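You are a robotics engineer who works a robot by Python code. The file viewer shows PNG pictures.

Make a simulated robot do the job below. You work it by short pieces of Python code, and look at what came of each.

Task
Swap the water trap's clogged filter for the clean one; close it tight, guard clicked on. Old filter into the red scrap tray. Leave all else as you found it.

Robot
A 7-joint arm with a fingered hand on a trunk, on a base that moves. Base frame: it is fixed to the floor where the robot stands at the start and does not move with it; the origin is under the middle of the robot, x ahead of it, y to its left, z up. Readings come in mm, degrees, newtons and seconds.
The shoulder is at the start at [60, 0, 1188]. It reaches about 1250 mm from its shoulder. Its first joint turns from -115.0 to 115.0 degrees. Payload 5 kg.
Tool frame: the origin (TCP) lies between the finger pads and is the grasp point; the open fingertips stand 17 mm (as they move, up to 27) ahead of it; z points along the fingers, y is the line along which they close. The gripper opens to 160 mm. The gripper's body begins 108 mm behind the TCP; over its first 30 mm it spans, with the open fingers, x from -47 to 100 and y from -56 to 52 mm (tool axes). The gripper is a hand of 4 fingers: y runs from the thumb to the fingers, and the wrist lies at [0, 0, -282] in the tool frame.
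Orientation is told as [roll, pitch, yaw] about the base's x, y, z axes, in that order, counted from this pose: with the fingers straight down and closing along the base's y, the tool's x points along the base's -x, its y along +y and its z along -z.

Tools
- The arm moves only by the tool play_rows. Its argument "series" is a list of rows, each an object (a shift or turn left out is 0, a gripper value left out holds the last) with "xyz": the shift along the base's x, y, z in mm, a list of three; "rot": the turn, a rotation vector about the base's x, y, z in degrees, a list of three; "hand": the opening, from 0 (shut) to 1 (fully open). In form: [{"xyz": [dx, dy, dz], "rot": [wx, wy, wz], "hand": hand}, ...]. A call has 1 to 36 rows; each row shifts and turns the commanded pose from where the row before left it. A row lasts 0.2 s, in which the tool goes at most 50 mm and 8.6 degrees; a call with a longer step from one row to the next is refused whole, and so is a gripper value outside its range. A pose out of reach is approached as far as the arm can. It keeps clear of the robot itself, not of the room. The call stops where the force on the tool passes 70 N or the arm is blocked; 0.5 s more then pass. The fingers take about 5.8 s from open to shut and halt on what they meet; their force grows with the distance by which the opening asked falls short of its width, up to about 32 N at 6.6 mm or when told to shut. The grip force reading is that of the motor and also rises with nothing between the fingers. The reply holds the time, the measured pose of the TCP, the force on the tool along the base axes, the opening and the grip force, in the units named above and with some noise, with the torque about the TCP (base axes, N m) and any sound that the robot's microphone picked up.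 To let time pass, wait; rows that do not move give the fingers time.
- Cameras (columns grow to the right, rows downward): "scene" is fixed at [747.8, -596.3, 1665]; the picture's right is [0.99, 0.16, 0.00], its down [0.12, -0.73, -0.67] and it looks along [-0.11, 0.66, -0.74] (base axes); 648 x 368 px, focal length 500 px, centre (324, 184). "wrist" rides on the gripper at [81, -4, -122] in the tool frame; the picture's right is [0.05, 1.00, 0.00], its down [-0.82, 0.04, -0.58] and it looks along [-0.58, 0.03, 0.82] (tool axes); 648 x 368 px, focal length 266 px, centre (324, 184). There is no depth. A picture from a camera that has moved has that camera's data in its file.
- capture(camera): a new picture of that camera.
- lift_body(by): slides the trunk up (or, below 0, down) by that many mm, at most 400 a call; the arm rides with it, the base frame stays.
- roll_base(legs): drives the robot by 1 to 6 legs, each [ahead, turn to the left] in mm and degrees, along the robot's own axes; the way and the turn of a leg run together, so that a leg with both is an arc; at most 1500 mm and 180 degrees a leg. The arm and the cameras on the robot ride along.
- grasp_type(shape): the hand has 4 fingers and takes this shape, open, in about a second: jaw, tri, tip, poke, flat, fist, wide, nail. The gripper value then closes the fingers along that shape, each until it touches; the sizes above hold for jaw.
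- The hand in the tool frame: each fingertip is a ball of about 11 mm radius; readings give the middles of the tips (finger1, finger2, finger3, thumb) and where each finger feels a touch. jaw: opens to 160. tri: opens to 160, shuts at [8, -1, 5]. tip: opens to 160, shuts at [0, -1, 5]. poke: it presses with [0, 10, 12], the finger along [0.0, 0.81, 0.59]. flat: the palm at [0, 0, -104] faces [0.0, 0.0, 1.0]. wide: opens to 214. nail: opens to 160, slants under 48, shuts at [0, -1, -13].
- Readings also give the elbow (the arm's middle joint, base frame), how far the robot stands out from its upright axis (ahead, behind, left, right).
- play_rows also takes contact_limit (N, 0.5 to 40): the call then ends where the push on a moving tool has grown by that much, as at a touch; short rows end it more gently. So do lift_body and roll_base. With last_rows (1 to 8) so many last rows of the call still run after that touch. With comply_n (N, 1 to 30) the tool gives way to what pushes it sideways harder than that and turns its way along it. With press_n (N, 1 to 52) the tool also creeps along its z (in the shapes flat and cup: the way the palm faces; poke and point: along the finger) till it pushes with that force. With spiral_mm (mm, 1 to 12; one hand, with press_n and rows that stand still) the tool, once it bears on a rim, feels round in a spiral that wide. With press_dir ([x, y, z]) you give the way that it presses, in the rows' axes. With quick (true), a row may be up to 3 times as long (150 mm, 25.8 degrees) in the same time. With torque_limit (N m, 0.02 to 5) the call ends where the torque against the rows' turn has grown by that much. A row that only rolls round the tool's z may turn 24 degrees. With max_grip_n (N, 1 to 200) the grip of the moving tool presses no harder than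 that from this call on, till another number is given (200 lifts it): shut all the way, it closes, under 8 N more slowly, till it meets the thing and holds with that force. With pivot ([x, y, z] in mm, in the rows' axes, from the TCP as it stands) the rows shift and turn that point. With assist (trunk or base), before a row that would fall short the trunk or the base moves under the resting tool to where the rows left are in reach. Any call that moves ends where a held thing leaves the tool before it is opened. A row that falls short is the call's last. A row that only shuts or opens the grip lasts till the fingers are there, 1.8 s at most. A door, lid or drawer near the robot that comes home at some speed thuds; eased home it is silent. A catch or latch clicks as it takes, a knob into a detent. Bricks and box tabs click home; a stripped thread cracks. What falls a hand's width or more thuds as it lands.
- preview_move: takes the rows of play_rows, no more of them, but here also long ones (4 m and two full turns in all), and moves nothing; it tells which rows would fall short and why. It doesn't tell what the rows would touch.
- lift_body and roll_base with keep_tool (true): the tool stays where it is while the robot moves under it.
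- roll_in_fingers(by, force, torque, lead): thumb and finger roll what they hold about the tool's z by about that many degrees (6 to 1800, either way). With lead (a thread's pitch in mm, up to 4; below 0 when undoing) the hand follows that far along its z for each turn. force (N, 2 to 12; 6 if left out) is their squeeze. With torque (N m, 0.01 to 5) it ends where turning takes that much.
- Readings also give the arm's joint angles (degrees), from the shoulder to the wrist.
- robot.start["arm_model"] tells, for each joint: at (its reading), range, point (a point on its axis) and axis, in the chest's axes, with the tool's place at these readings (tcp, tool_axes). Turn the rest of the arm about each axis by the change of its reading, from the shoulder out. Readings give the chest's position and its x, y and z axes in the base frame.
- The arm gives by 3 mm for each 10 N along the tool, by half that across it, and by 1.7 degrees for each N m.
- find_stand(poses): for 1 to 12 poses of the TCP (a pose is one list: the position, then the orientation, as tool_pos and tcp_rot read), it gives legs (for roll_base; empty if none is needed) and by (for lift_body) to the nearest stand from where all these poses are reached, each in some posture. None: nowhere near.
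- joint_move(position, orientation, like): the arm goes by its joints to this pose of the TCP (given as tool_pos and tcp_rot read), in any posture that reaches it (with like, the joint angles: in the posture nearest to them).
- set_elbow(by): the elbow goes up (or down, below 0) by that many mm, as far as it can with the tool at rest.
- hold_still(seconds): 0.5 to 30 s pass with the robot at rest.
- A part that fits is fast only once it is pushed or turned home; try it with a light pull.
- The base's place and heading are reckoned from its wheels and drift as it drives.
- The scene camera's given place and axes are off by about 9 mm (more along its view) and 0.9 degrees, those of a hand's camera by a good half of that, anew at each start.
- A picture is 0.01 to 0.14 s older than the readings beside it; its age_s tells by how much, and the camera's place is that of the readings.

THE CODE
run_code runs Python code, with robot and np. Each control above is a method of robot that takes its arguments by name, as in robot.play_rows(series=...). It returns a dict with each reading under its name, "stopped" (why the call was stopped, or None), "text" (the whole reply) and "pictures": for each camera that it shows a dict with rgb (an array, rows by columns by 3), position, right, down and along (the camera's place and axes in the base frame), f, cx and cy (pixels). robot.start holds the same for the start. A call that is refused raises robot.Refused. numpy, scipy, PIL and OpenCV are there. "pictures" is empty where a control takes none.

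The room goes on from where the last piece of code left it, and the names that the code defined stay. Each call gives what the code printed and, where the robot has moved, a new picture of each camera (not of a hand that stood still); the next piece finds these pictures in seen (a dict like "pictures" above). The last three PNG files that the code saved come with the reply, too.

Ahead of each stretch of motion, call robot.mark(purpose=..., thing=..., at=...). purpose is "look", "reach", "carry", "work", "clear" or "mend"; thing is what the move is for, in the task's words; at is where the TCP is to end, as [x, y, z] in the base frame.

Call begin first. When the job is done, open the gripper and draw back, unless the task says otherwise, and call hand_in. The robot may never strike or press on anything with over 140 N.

Request:
begin()

```text
The code runs in /workdir/runs/start0.
clock: 0.0
tool_pos: [617.7, -298.0, 1132.1]
tcp_rot: [0.0, 0.0, 0.0]
contact_force: [0.2, 0.2, -0.5]
torque: [0.01, 0.03, 0.03]
opening: 160.0
gripper_force: 0.1
shape: jaw
fingertips: [[30.6, 90.2, 6.4], [-0.2, 89.8, 7.8], [-29.7, 89.5, 6.6], [-0.5, -91.6, 3.8]]
joint angles: [21.9, 22.1, -7.7, 102.0, 3.5, 56.1, -121.1]
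elbow: [268.7, -90.4, 1636.0]
trunk travel left (down, up): [-543.0, 447.0]
robot x, y, heading: [-2.6, -0.1, 0.1]
stands out: [685.0, 310.0, 350.0, 406.0]
chest position: [-1.0, -0.3, 1189.0]
chest axes: [[1.0, 0.0, -0.0001], [0.0, 1.0, 0.0], [0.0001, 0.0, 1.0]]
at 0 s; pictures: scene, wrist
```

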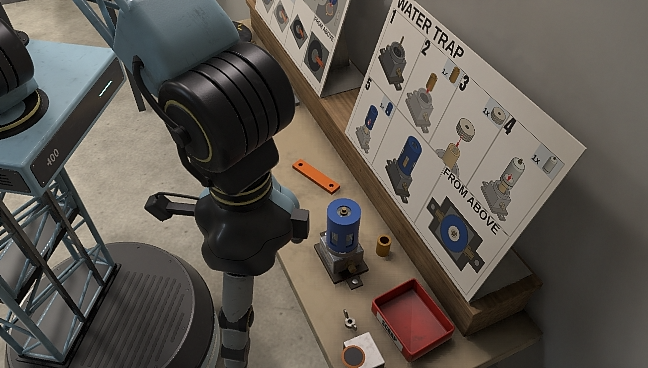

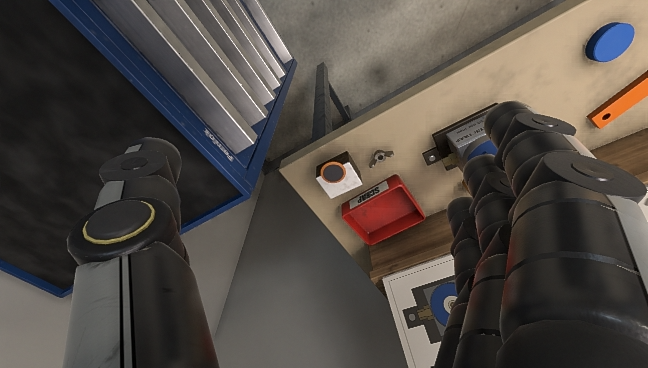

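```python
from PIL import Image
import os
print(os.getcwd())
print(robot.start.keys())
for k,v in robot.start['pictures'].items():
    print(k,{a:(b if a!='rgb' else b.shape) for a,b in v.items()})
print(robot.start['arm_model'])
def crop(pic,box,s,name):
    im=Image.fromarray(pic['rgb'] if isinstance(pic,dict) else pic).crop(box)
    im=im.resize((im.width*s,im.height*s),Image.LANCZOS); im.save(name)
P=robot.start['pictures']
crop(P['scene'],(340,0,600,310),4,'a.png')
crop(P['scene'],(280,170,470,368),5,'b.png')
crop(P['wrist'],(290,80,520,260),5,'c.png')
```

```text
/workdir/runs/start0
dict_keys(['stopped', 'text', 'clock', 'tool_pos', 'tcp_rot', 'contact_force', 'torque', 'opening', 'gripper_force', 'shape', 'fingertips', 'joint angles', 'elbow', 'trunk travel left (down, up)', 'robot x, y, heading', 'stands out', 'chest position', 'chest axes', 'pictures', 'arm_model'])
scene {'position': array([ 747.8, -596.3, 1665. ]), 'right': array([0.9875, 0.1578, 0.    ]), 'down': array([ 0.1173, -0.7343, -0.6686]), 'along': array([-0.1055,  0.6602, -0.7436]), 'f': 499.9, 'cx': 324.0, 'cy': 184.0, 'age_s': 0.073, 'rgb': (368, 648, 3)}
wrist {'position': array([ 537.5, -300.1, 1253.8]), 'right': array([-5.090e-02,  9.987e-01, -2.000e-04]), 'down': array([0.8156, 0.0417, 0.5771]), 'along': array([ 0.5764,  0.0293, -0.8167]), 'f': 266.1, 'cx': 324.0, 'cy': 184.0, 'age_s': 0.041, 'rgb': (368, 648, 3)}
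{'at': [21.93, 22.1, -7.71, 102.04, 3.53, 56.09, -121.06], 'range': [[-112.0, 112.0], [-18.0, 155.0], [-147.0, 147.0], [2.0, 147.0], [-164.0, 164.0], [-115.0, 115.0], [-172.0, 172.0]], 'point': [[59.9, 0.0, -99.9], [59.9, 0.0, 0.1], [112.2, -21.0, 138.8], [268.7, -90.3, 446.5], [395.6, -163.5, 400.1], [618.4, -297.6, 225.3], [618.4, -297.6, 155.3]], 'axis': [[0.0001, 0.0, -1.0], [0.3735, 0.9276, 0.0], [0.3489, -0.1405, 0.9266], [0.4855, 0.8728, -0.0505], [0.7112, -0.4279, -0.5578], [0.5159, 0.8566, 0.0006], [0.0005, 0.0004, -1.0]], 'slides': [False, False, False, False, False, False, False], 'tcp': [618.5, -297.5, -56.4], 'tool_axes': [[-1.0, -0.0001, -0.0005], [-0.0001, 1.0, 0.0004], [0.0005, 0.0004, -1.0]]}
at 0 s; pictures: a.png, b.png, c.png
```

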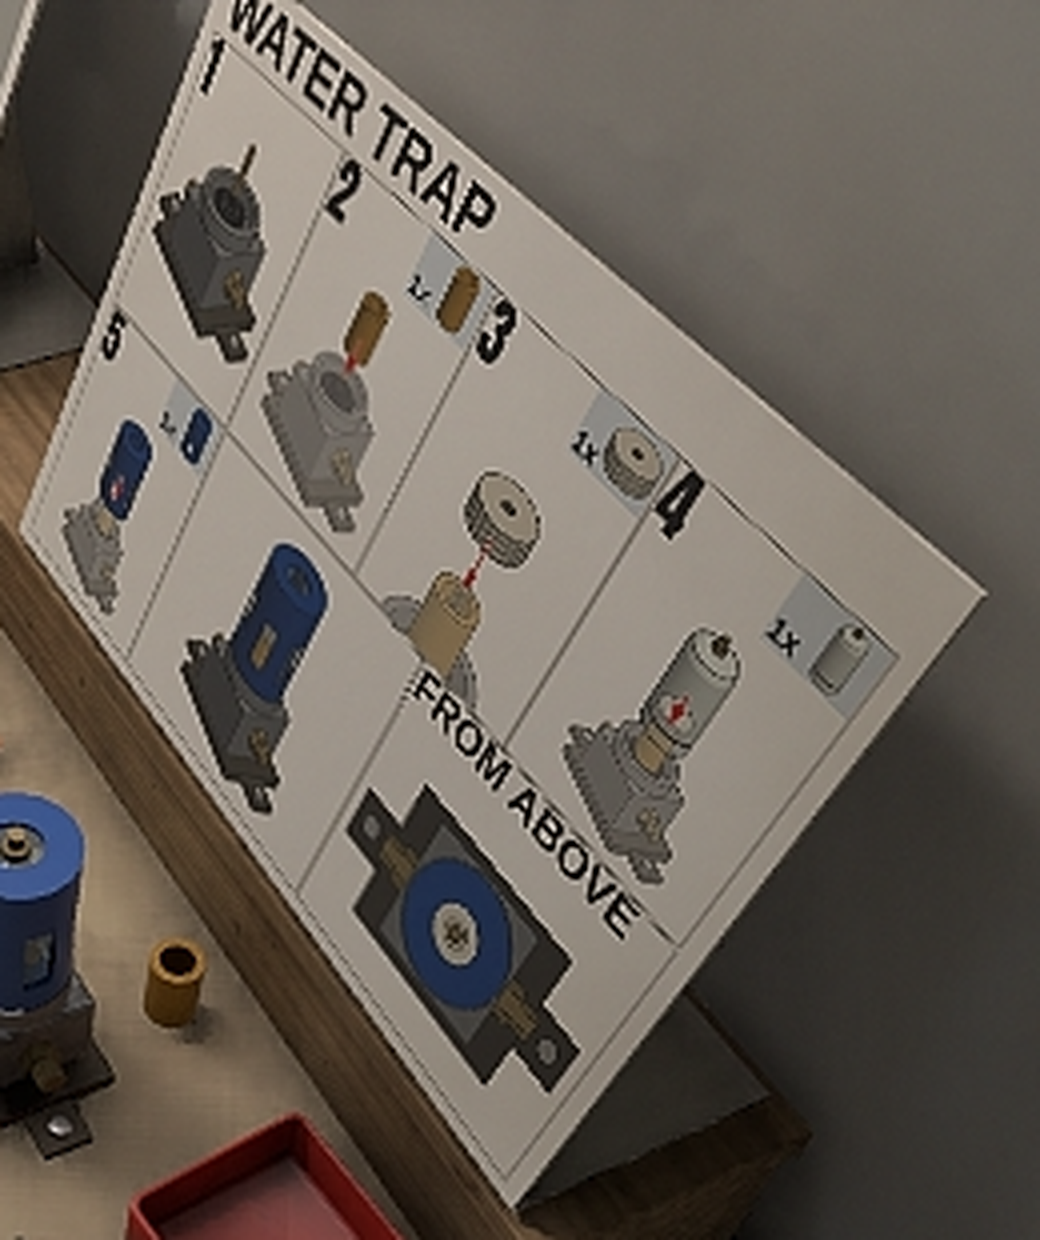

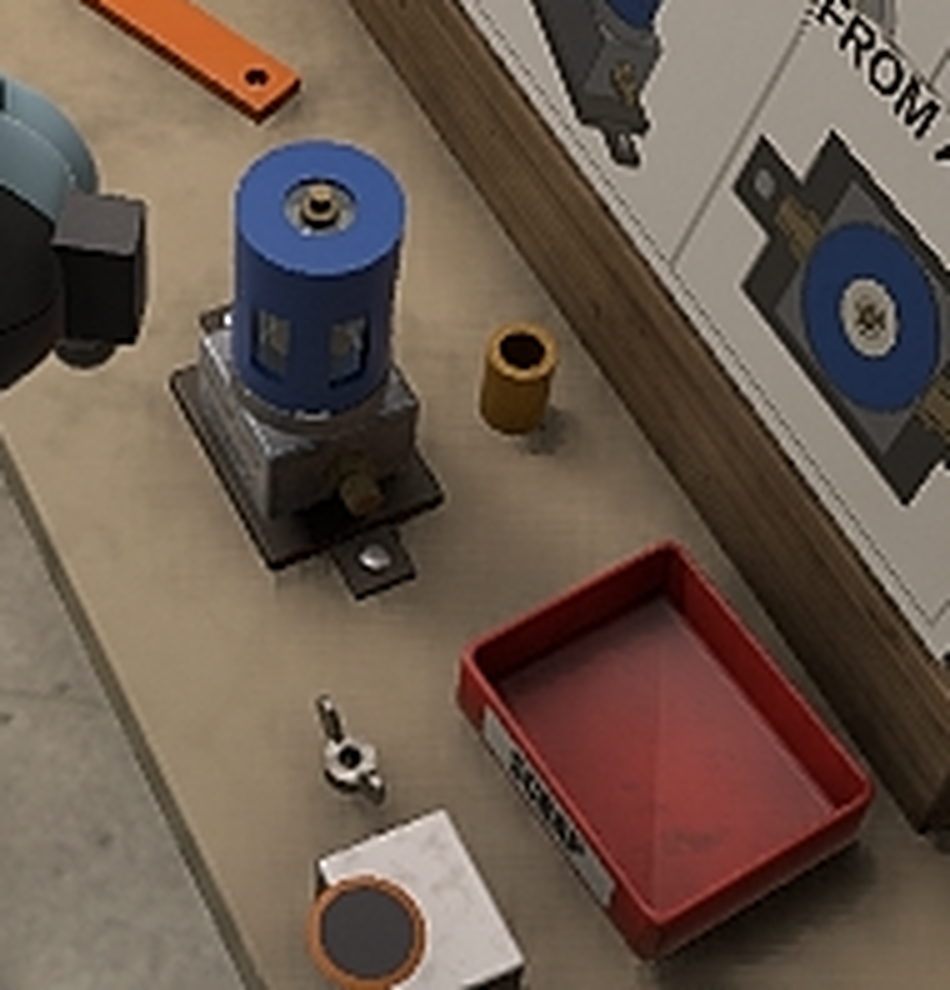

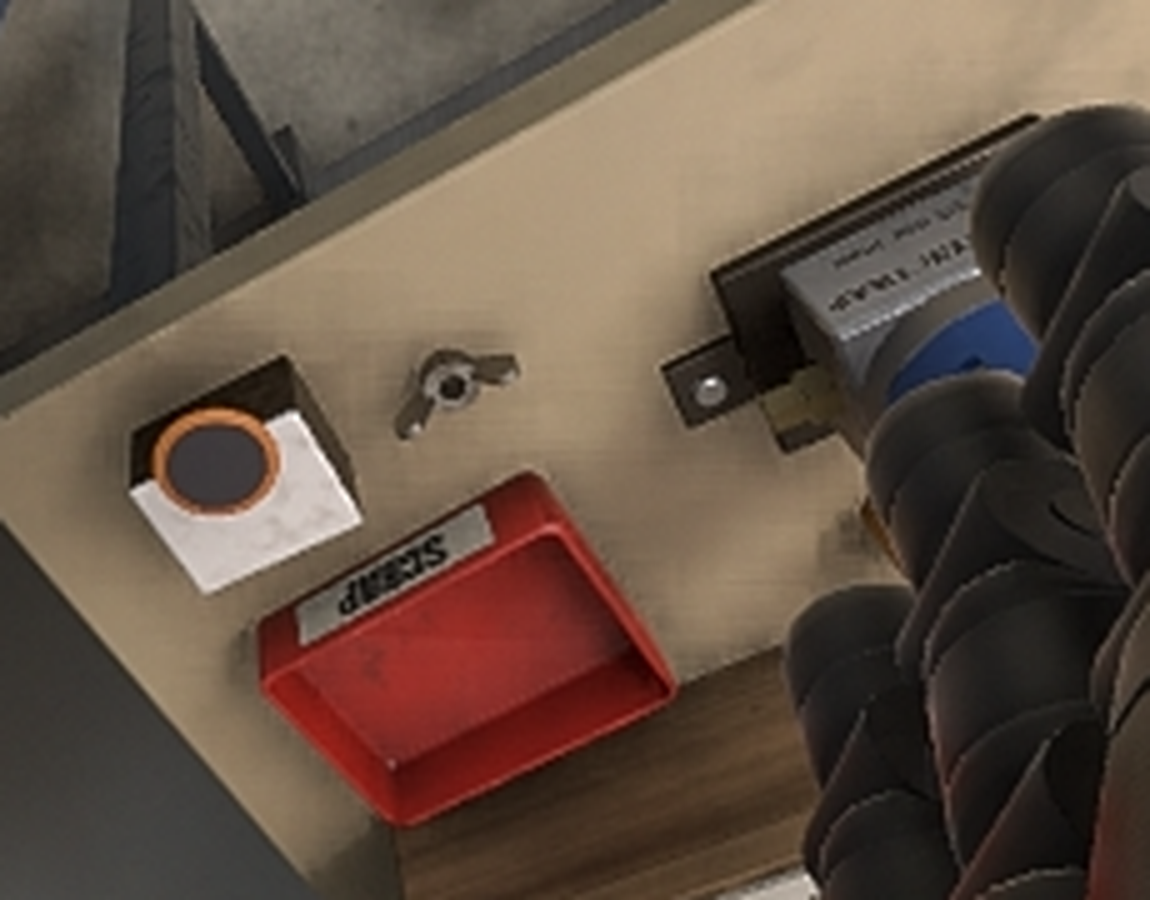

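```python
import cv2
def avg(cam,n=6):
    ps=[robot.capture(camera=cam)['pictures'][cam] for i in range(n)]
    p=dict(ps[-1]); p['rgb']=np.mean([q['rgb'].astype(float) for q in ps],0).round().astype(np.uint8)
    for k in ['position','right','down','along']: p[k]=np.mean([q[k] for q in ps],0)
    return p
def ray(p,u,v):
    d=p['along']+p['right']*(u-p['cx'])/p['f']+p['down']*(v-p['cy'])/p['f']
    return np.array(p['position'],float),d/np.linalg.norm(d)
def tri(*obs):
    A=np.zeros((3,3));b=np.zeros(3);R=[]
    for p,u,v in obs:
        o,d=ray(p,u,v);M=np.eye(3)-np.outer(d,d);A+=M;b+=M@o;R.append((o,M))
    x=np.linalg.solve(A,b)
    return x.round(1),[round(float(np.linalg.norm(M@(x-o))),1) for o,M in R]
def onz(p,u,v,z):
    o,d=ray(p,u,v);return (o+d*(z-o[2])/d[2]).round(1)
def proj(p,X):
    d=np.array(X,float)-p['position'];z=d@p['along']
    return np.stack([p['cx']+p['f']*(d@p['right'])/z,p['cy']+p['f']*(d@p['down'])/z],-1)
S0=avg('scene',8);W0=avg('wrist',8)
def b_(x,y):return (S0,280+x/5,170+y/5)
def c_(x,y):return (W0,290+x/5,80+y/5)
print('bolt',tri(b_(373,558),c_(710,390)))
print('wing',tri(b_(350,757),c_(452,387)))
print('disc',tri(b_(366,933),c_(216,465)))
print('white corner',tri(b_(443,812),c_(362,521)))
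print('tray corner',tri(b_(672,541),c_(676,690)),tri(b_(464,655),c_(560,525)),tri(b_(872,795),c_(398,825)),tri(b_(657,930),c_(262,686)))
print('plate corner',tri(b_(274,562),c_(712,272)))
crop(S0,(340,0,600,310),4,'a.png')
crop(S0,(305,190,405,300),10,'b.png')
crop(W0,(324,0,648,368),3,'c.png')
```

```text
bolt (array([ 729. , -129.9,  899. ]), [4.4, 4.4])
wing (array([ 730.9, -207.9,  900.6]), [3.6, 3.6])
disc (array([ 743.8, -279.1,  929.6]), [3.5, 3.5])
white corner (array([ 762.9, -234.6,  927.1]), [4.2, 4.2])
tray corner (array([ 829.7, -120.7,  922.4]), [4.8, 4.8]) (array([ 764.1, -174.7,  922.6]), [5.4, 5.4]) (array([ 896.4, -204.6,  924.6]), [5.5, 5.5]) (array([ 831.7, -259.5,  924.6]), [5.7, 5.7])
plate corner (array([ 694.3, -135.2,  892.2]), [2.5, 2.5])
at 0 s; pictures: a.png, b.png, c.png
```

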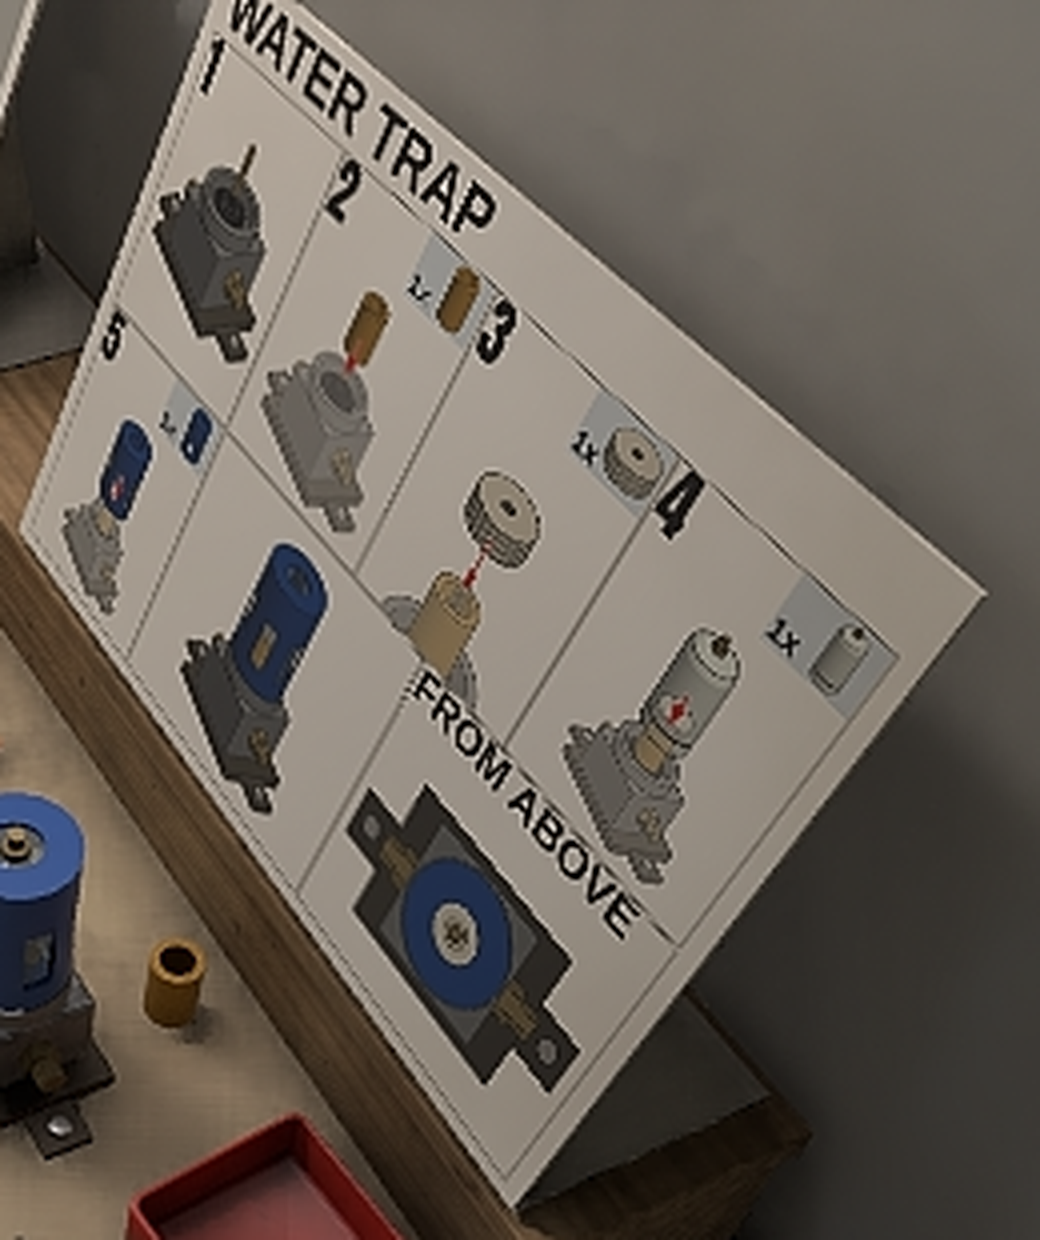

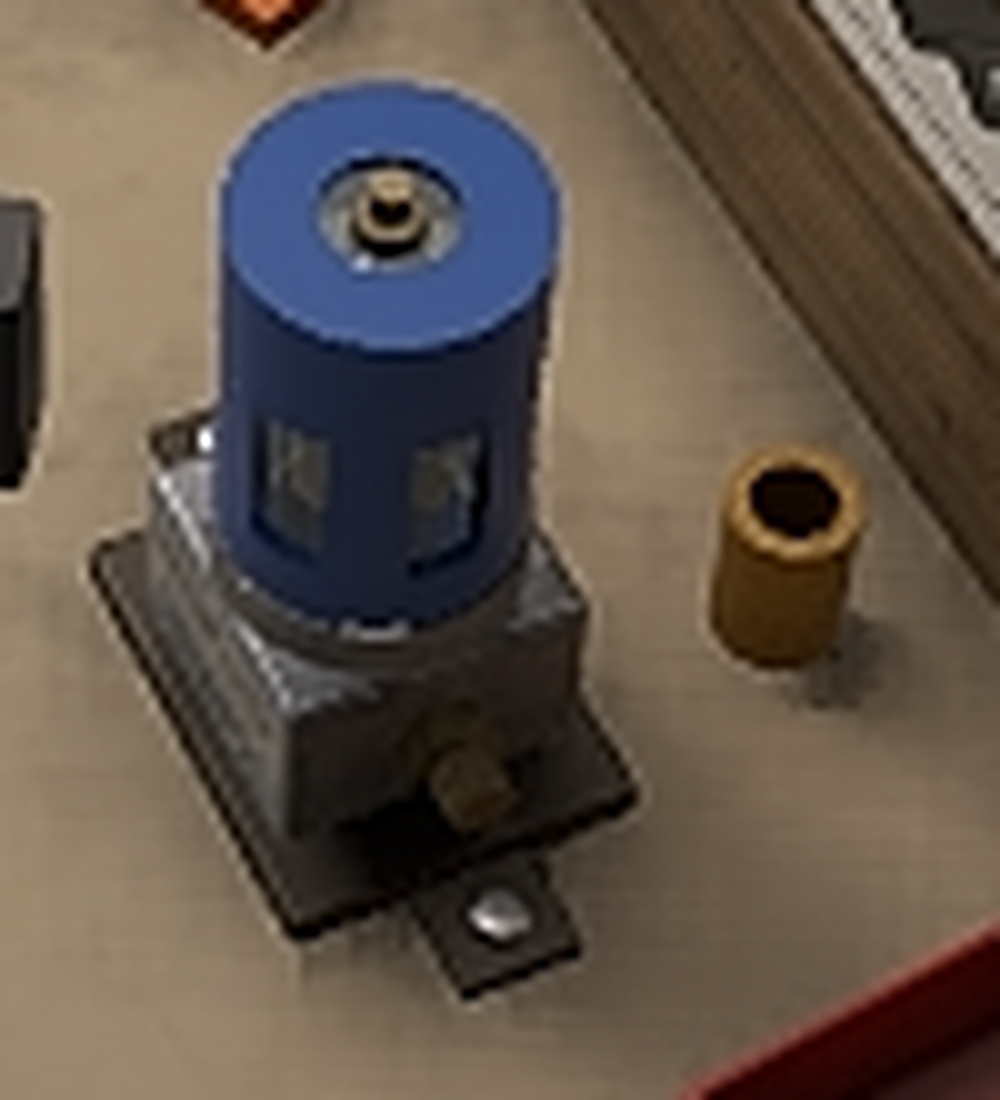

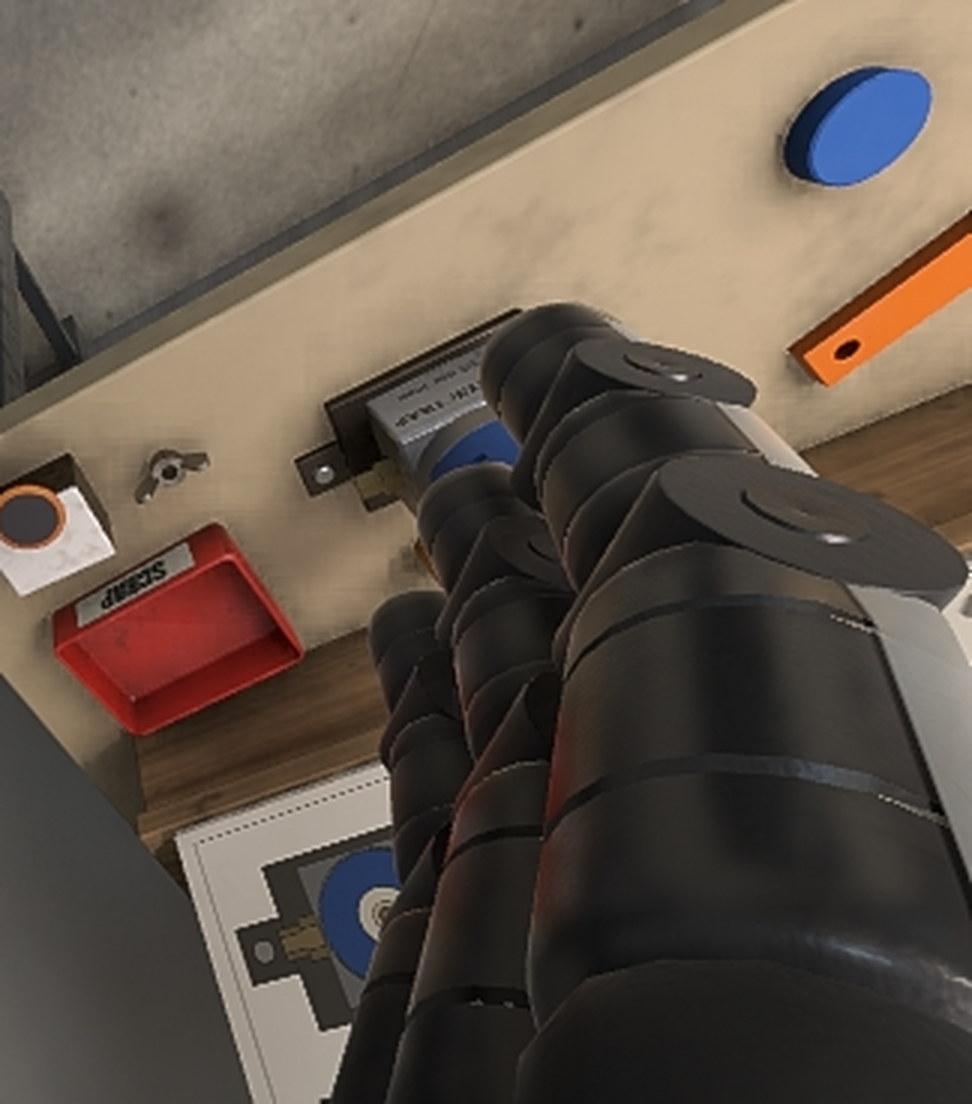

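```python
def s_(x,y):return (305+x/10,190+y/10)
ZT=889
for n,(x,y),z in [('plate FL',(298,930),894),('plate FR',(638,790),894),('plate BL',(90,552),894),('bolt',(500,913),896),('bolt2',(212,437),896),('filter base',(775,615),ZT)]:
    print(n,onz(S0,*s_(x,y),z))
for z in range(990,1060,10): print(z,onz(S0,*s_(390,213),z),np.linalg.norm(onz(S0,*s_(220,213),z)-onz(S0,*s_(562,213),z)))
for z in range(915,945,5): print(z,onz(S0,*s_(795,500),z),np.linalg.norm(onz(S0,*s_(725,500),z)-onz(S0,*s_(865,500),z)))
print('table edge',onz(S0,280,256,ZT),onz(S0,333,367,ZT))
print('wood base',onz(S0,350,172,ZT),onz(S0,465,336,ZT))
print('poster corner',tri((S0,468.5,302),(W0,324+175/3,830/3)))
def ortho(p,z,x0,x1,y0,y1,s):
    xs=np.arange(x1,x0,-1/s);ys=np.arange(y1,y0,-1/s)
    X,Y=np.meshgrid(xs,ys,indexing='ij')
    uv=proj(p,np.stack([X,Y,np.full_like(X,z)],-1)).astype(np.float32)-0.5
    im=cv2.remap(p['rgb'],uv[...,0],uv[...,1],cv2.INTER_CUBIC)
    im=im.copy()
    for x in range(int(np.ceil(x0/50)*50),x1,50):
        for y in range(int(np.ceil(y0/50)*50),y1,50):
            c=(int((y1-y)*s),int((x1-x)*s));cv2.circle(im,c,1,(0,255,0),-1)
            if x%100==0 and y%100==0: cv2.putText(im,f'{x},{y}',c,0,0.4,(0,255,0))
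    return im
Image.fromarray(ortho(S0,ZT,450,1000,-350,400,1.5)).save('a.png')
Image.fromarray(ortho(W0,ZT,450,1000,-350,400,1.5)).save('b.png')
src=np.float32([[340+228/4,-48/4],[340+987/4,594/4],[340+514/4,1208/4],[340+20/4,525/4]])
H=cv2.getPerspectiveTransform(src,np.float32([[0,0],[1300,0],[1300,900],[0,900]]))
Image.fromarray(cv2.warpPerspective(S0['rgb'],H,(1300,900),flags=cv2.INTER_CUBIC)).save('c.png')
```

```text
plate FL [ 694.2 -140.2  894. ]
plate FR [ 750.4 -102.1  894. ]
plate BL [644.2 -66.6 894. ]
bolt [ 728.9 -132.4  896. ]
bolt2 [662.8 -38.2 896. ]
filter base [771.9 -57.  889. ]
990 [696.2 -54.3 990. ] 59.13586052472727
1000 [ 697.   -62.3 1000. ] 58.33009514821661
1010 [ 697.8  -70.4 1010. ] 57.42560404558225
1020 [ 698.5  -78.4 1020. ] 56.50530948503873
1030 [ 699.3  -86.4 1030. ] 55.699551165157516
1040 [ 700.1  -94.4 1040. ] 54.77928440569473
1050 [ 700.8 -102.5 1050. ] 53.87476218044962
915 [772.7 -49.2 915. ] 25.61425384429532
920 [772.5 -52.9 920. ] 25.51548549410734
925 [772.3 -56.5 925. ] 25.317977802344327
930 [772.2 -60.2 930. ] 25.120509548972198
935 [772.  -63.8 935. ] 24.92308167141446
940 [771.9 -67.5 940. ] 24.808466296810852
table edge [585.6 -96.9 889. ] [ 712.6 -286.8  889. ]
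wood base [687.1 135.4 889. ] [ 918.8 -201.8  889. ]
poster corner (array([ 905.6, -189.5,  984.4]), [4.1, 4.1])
at 0 s; pictures: a.png, b.png, c.png
```

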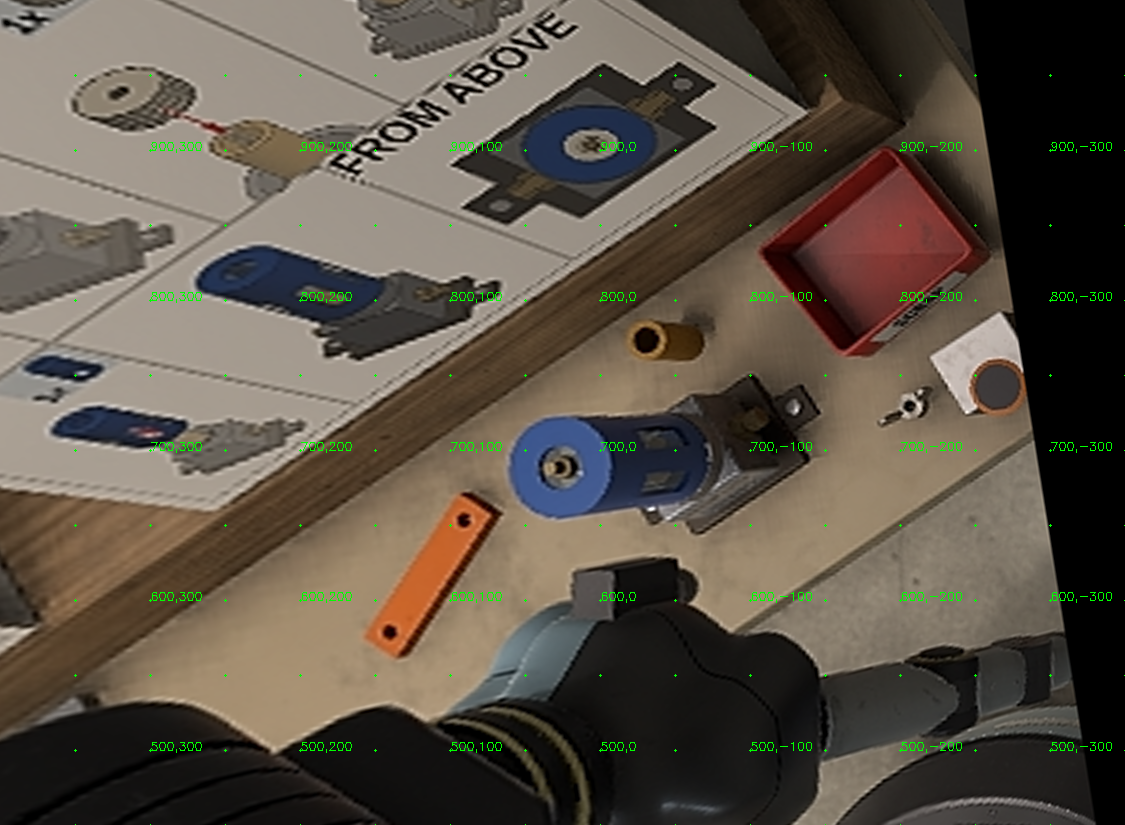

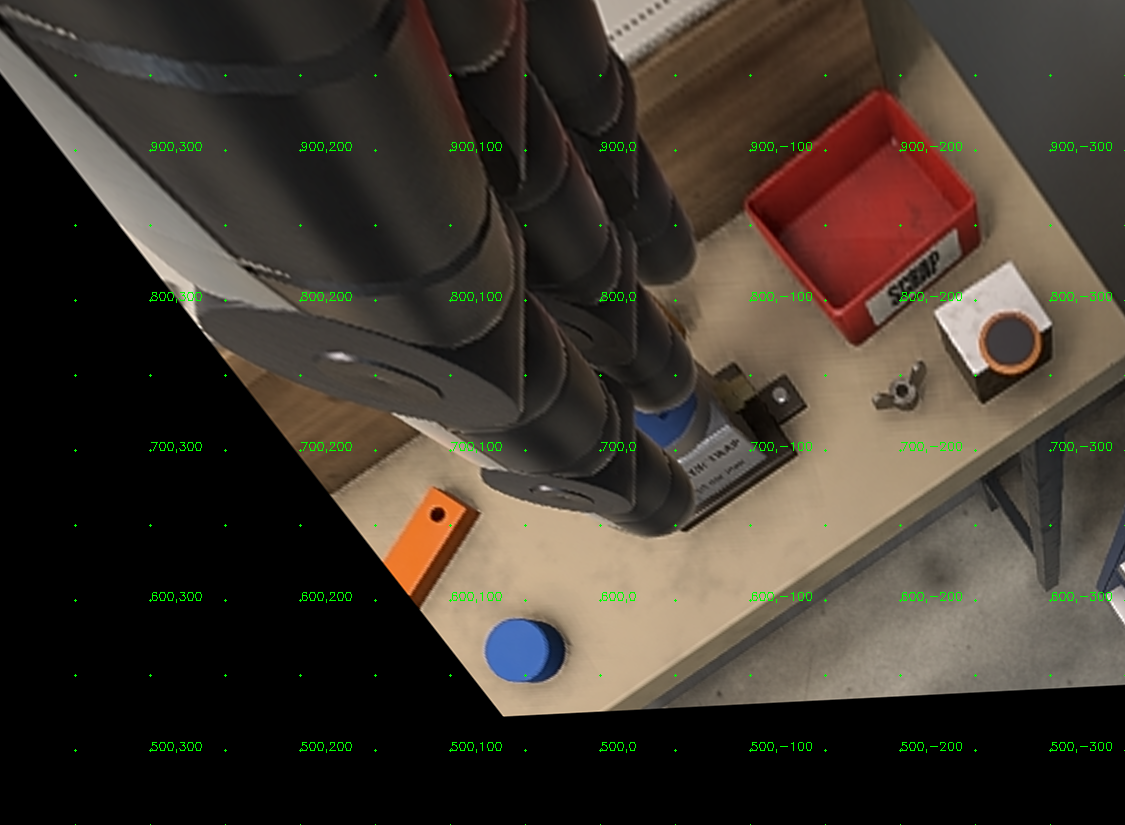

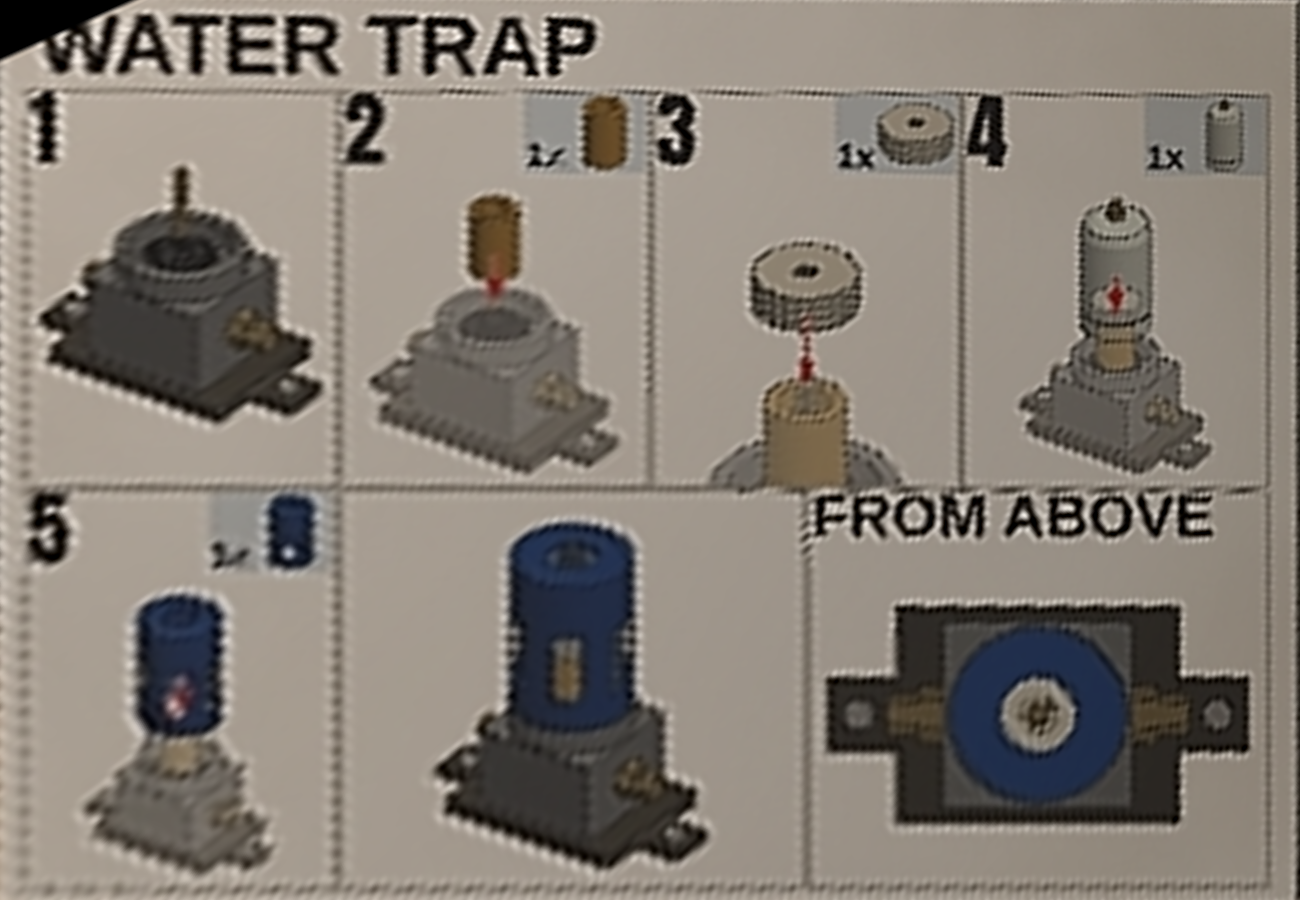

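```python
from scipy.spatial.transform import Rotation as Rot
R0=np.diag([-1.,1,-1])
def Rof(rpy): return Rot.from_euler('xyz',rpy,degrees=True)
st=dict(p=np.array([618.,-298,1132.3]),R=Rof([0,0,0]),h=1.0)
last=robot.start
KEYS=['stopped','clock','tool_pos','tcp_rot','contact_force','torque','opening','gripper_force','fingertips','joint angles']
def show(r):
    global last; last=r
    t=r['text']
    print('\n'.join(l for l in t.split('\n') if not l.startswith(('elbow','stands out','chest','trunk travel','robot x'))))
def plan(way,speed=35,rs=7,p0=None,Rs=None,h0=None):
    """way: list of (pos, rpy or None, hand or None). constant-step rows, eased at both ends"""
    p=st['p'].copy() if p0 is None else np.array(p0,float);R=st['R'] if Rs is None else Rs;h=st['h'] if h0 is None else h0
    segs=[]
    for w in way:
        q=np.array(w[0],float);Rq=R if w[1] is None else Rof(w[1]);hq=h if len(w)<3 or w[2] is None else w[2]
        rv=(Rq*R.inv()).as_rotvec(degrees=True)
        sp=w[3] if len(w)>3 else speed
        T=max(np.linalg.norm(q-p)/sp,np.linalg.norm(rv)/rs,1e-6)
        segs.append((p,q,R,rv,hq,T));p,R,h=q,Rq,hq
    Tt=sum(s[-1] for s in segs)
    n=max(1,int(np.ceil(Tt+1))) if Tt>1 else 1
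    wts=np.ones(n); 
    if n>2: wts[0]=wts[-1]=0.5
    ts=np.cumsum(wts)/wts.sum()*Tt
    rows=[];pp,Rp=segs[0][0],segs[0][2]
    for t in ts:
        for s in segs:
            if t<=s[-1]+1e-9 or s is segs[-1]:break
            t-=s[-1]
        a=min(1,t/s[-1]);pq=s[0]+(s[1]-s[0])*a;Rq=Rot.from_rotvec(s[3]*a,degrees=True)*s[2]
        rows.append(dict(xyz=(pq-pp).round(3).tolist(),rot=(Rq*Rp.inv()).as_rotvec(degrees=True).round(4).tolist(),hand=float(s[4])))
        pp,Rp=pq,Rq
    return rows,(p,R,h)
def sync(r=None):
    r=r or last
    st['p']=np.array(r['tool_pos'],float);st['R']=Rof(r['tcp_rot'])
def go(way,speed=35,rs=7,still=0,**kw):
    rows,(p,R,h)=plan(way,speed,rs)
    rows+=[dict(hand=float(h))]*still
    r=robot.play_rows(series=rows,**kw);show(r)
    st['h']=h
    if r['stopped'] or any(k in kw for k in('comply_n','press_n')): sync(r)
    else: st['p'],st['R']=p,R
    return r
def tool2base(r,x): return np.array(r['tool_pos'])+Rof(r['tcp_rot']).as_matrix()@R0@np.array(x,float)
for x in [(81,-4,-122),(-50,0,-122),(-60,0,-130),(-50,0,-160),(0,-93,4),(0,0,-282)]:
    print(x,proj(S0,tool2base(robot.start,x)))
rows,_=plan([((680,-97,1105),(0,0,34),0.6)])
print(len(rows));print(robot.preview_move(series=rows)['text'])
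crop(S0,(130,130,330,368),4,'a.png')
```

```text
(81, -4, -122) [168.87241333 216.42060438]
(-50, 0, -122) [292.66460339 229.29069484]
(-60, 0, -130) [302.02512752 225.7777532 ]
(-50, 0, -160) [290.83017026 205.62870661]
(0, -93, 4) [236.43610727 359.8605422 ]
(0, 0, -282) [221.55906196 100.24882375]
8
every row is in reach
fingertips at the last pose, as now bent (base frame): [[606.0, -39.0, 1098.0], [630.0, -22.0, 1098.0], [655.0, -5.0, 1098.0], [732.0, -173.0, 1101.0]]
at 0 s; pictures: scene, wrist, a.png
```

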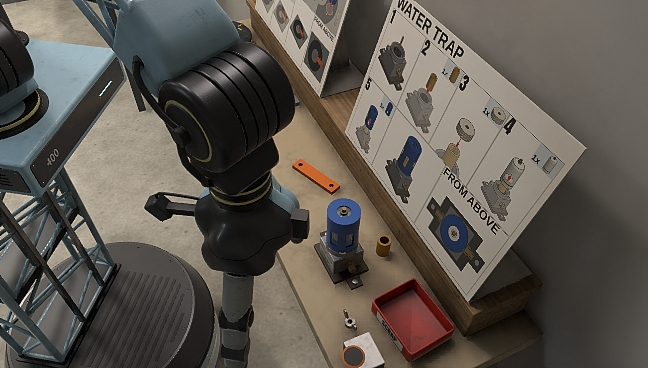

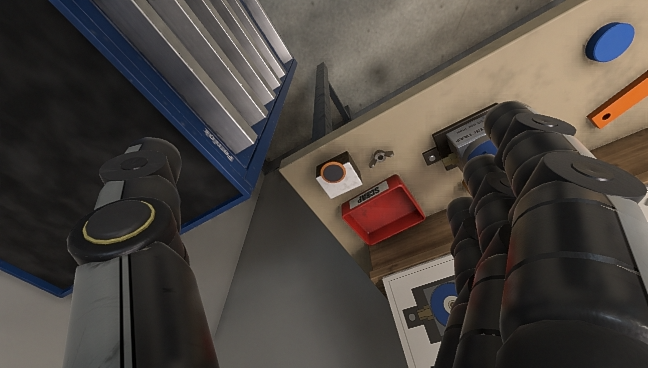

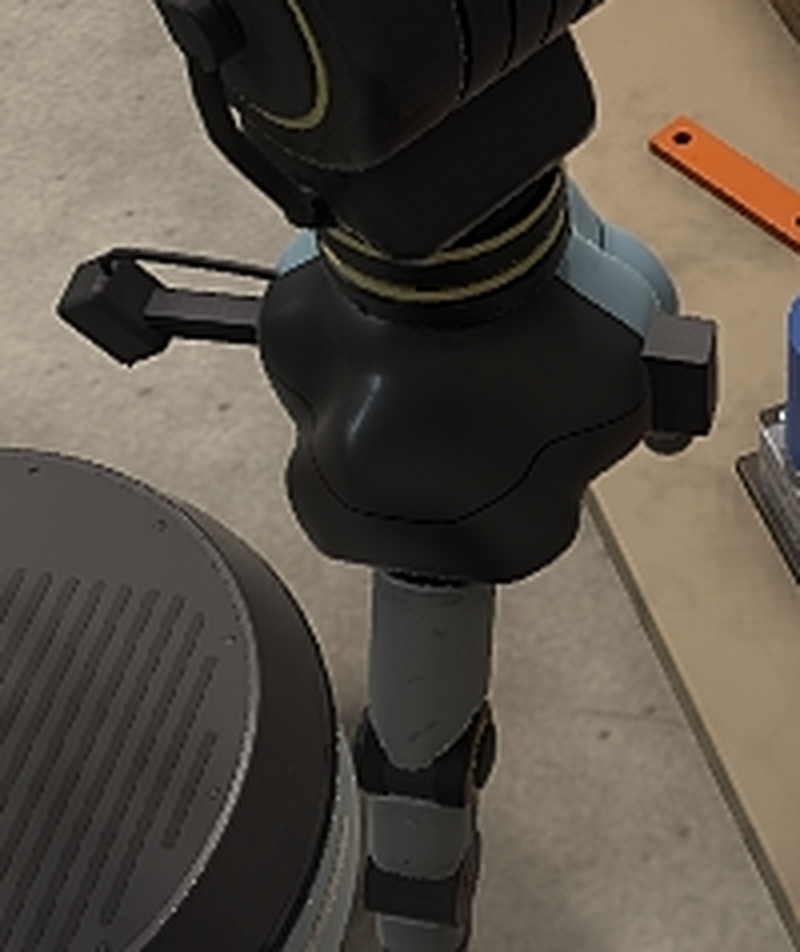

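```python
robot.mark(purpose="reach",thing="guard",at=[697,-85,1000])
r=go([((685,-93,1100),(0,0,34),0.7)])
W1=avg('wrist',5);S1=avg('scene',3)
crop(W1,(200,40,460,280),4,'a.png')
```

```text
clock: 2.1
tool_pos: [685.2, -92.8, 1096.9]
tcp_rot: [0.3, -0.1, 33.9]
contact_force: [-1.0, 1.4, 0.6]
torque: [0.06, -0.05, 0.01]
opening: 110.8
gripper_force: 0.0
shape: jaw
fingertips: [[30.0, 66.0, 6.1], [0.2, 66.2, 6.6], [-29.6, 66.0, 6.3], [0.2, -68.5, 4.0]]
joint angles: [11.8, 24.0, 4.1, 103.8, -1.9, 52.3, -130.8]
joints allow a turn about the tool's z of: [360.0, -90.0]
at 2 s; pictures: scene, wrist, a.png
```

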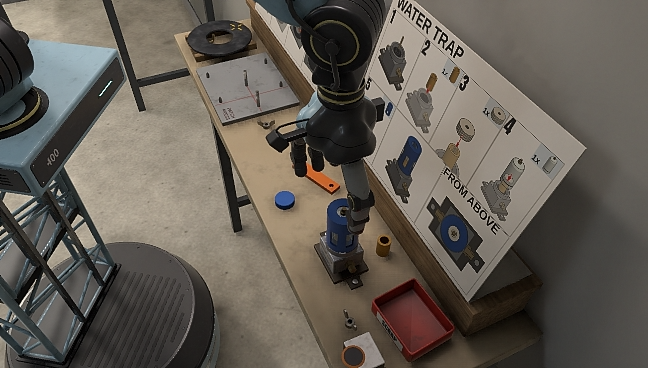

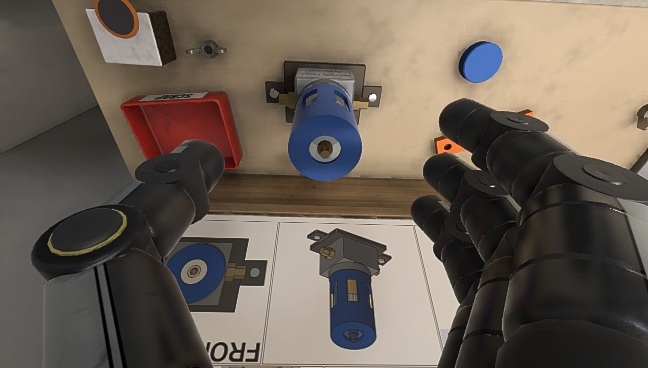

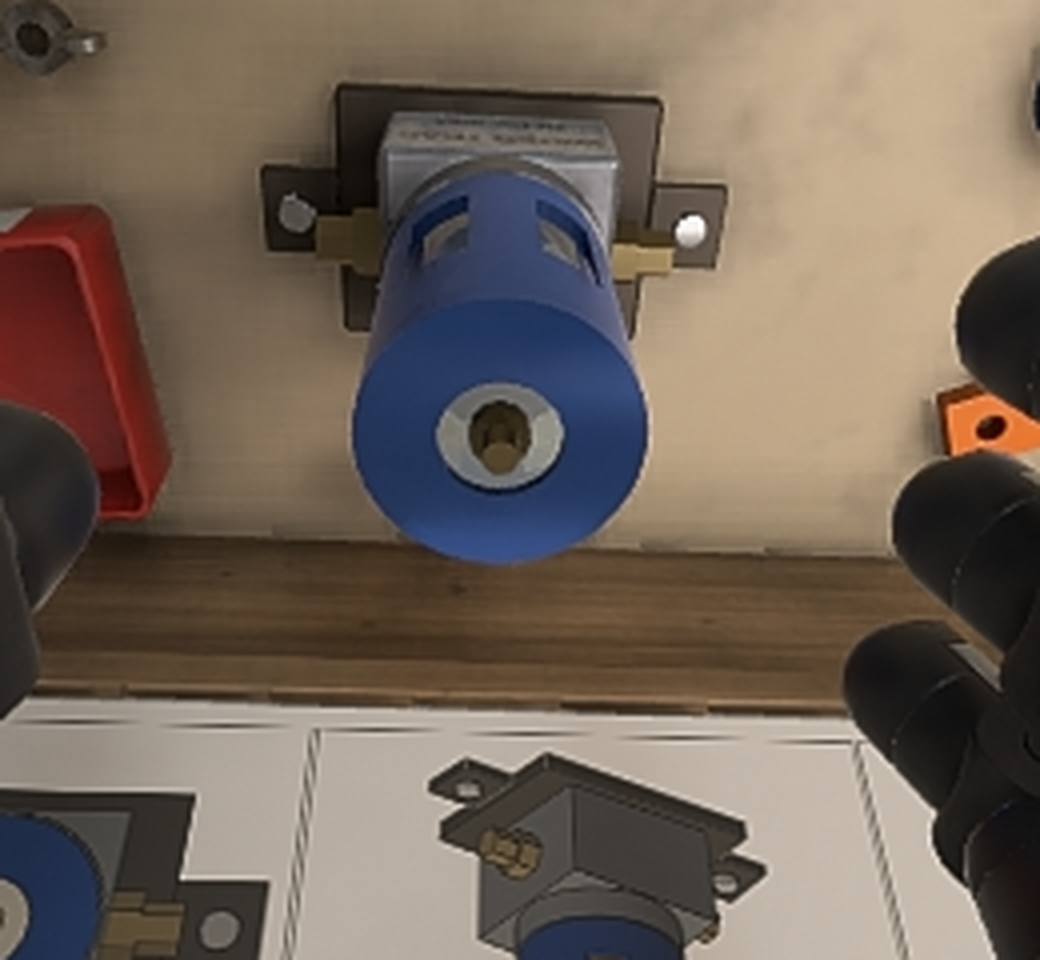

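```python
r1=robot.capture(camera='wrist');show(r1)
print({k:v for k,v in W1.items() if k!='rgb'})
def gcrop(pic,box,s,name,step=10):
    im=Image.fromarray(pic['rgb']).crop(box);im=np.array(im.resize((im.width*s,im.height*s),Image.BICUBIC))
    for x in range(-(-box[0]//step)*step,box[2],step):
        for y in range(-(-box[1]//step)*step,box[3],step):
            cv2.circle(im,((x-box[0])*s,(y-box[1])*s),1,(0,255,0),-1)
    Image.fromarray(im).save(name)
crop(W1,(80,0,330,200),5,'a.png')
crop(W1,(330,20,560,250),5,'b.png')
crop(S1,(240,140,470,368),5,'c.png')
```

```text
taken
{'position': array([ 620. , -141.9, 1219.8]), 'right': array([-0.6005,  0.7996,  0.0027]), 'down': array([0.6541, 0.4893, 0.5768]), 'along': array([ 0.4599,  0.3482, -0.8169]), 'f': 266.1, 'cx': 324.0, 'cy': 184.0, 'age_s': 0.034}
at 2 s; pictures: a.png, b.png, c.png
```

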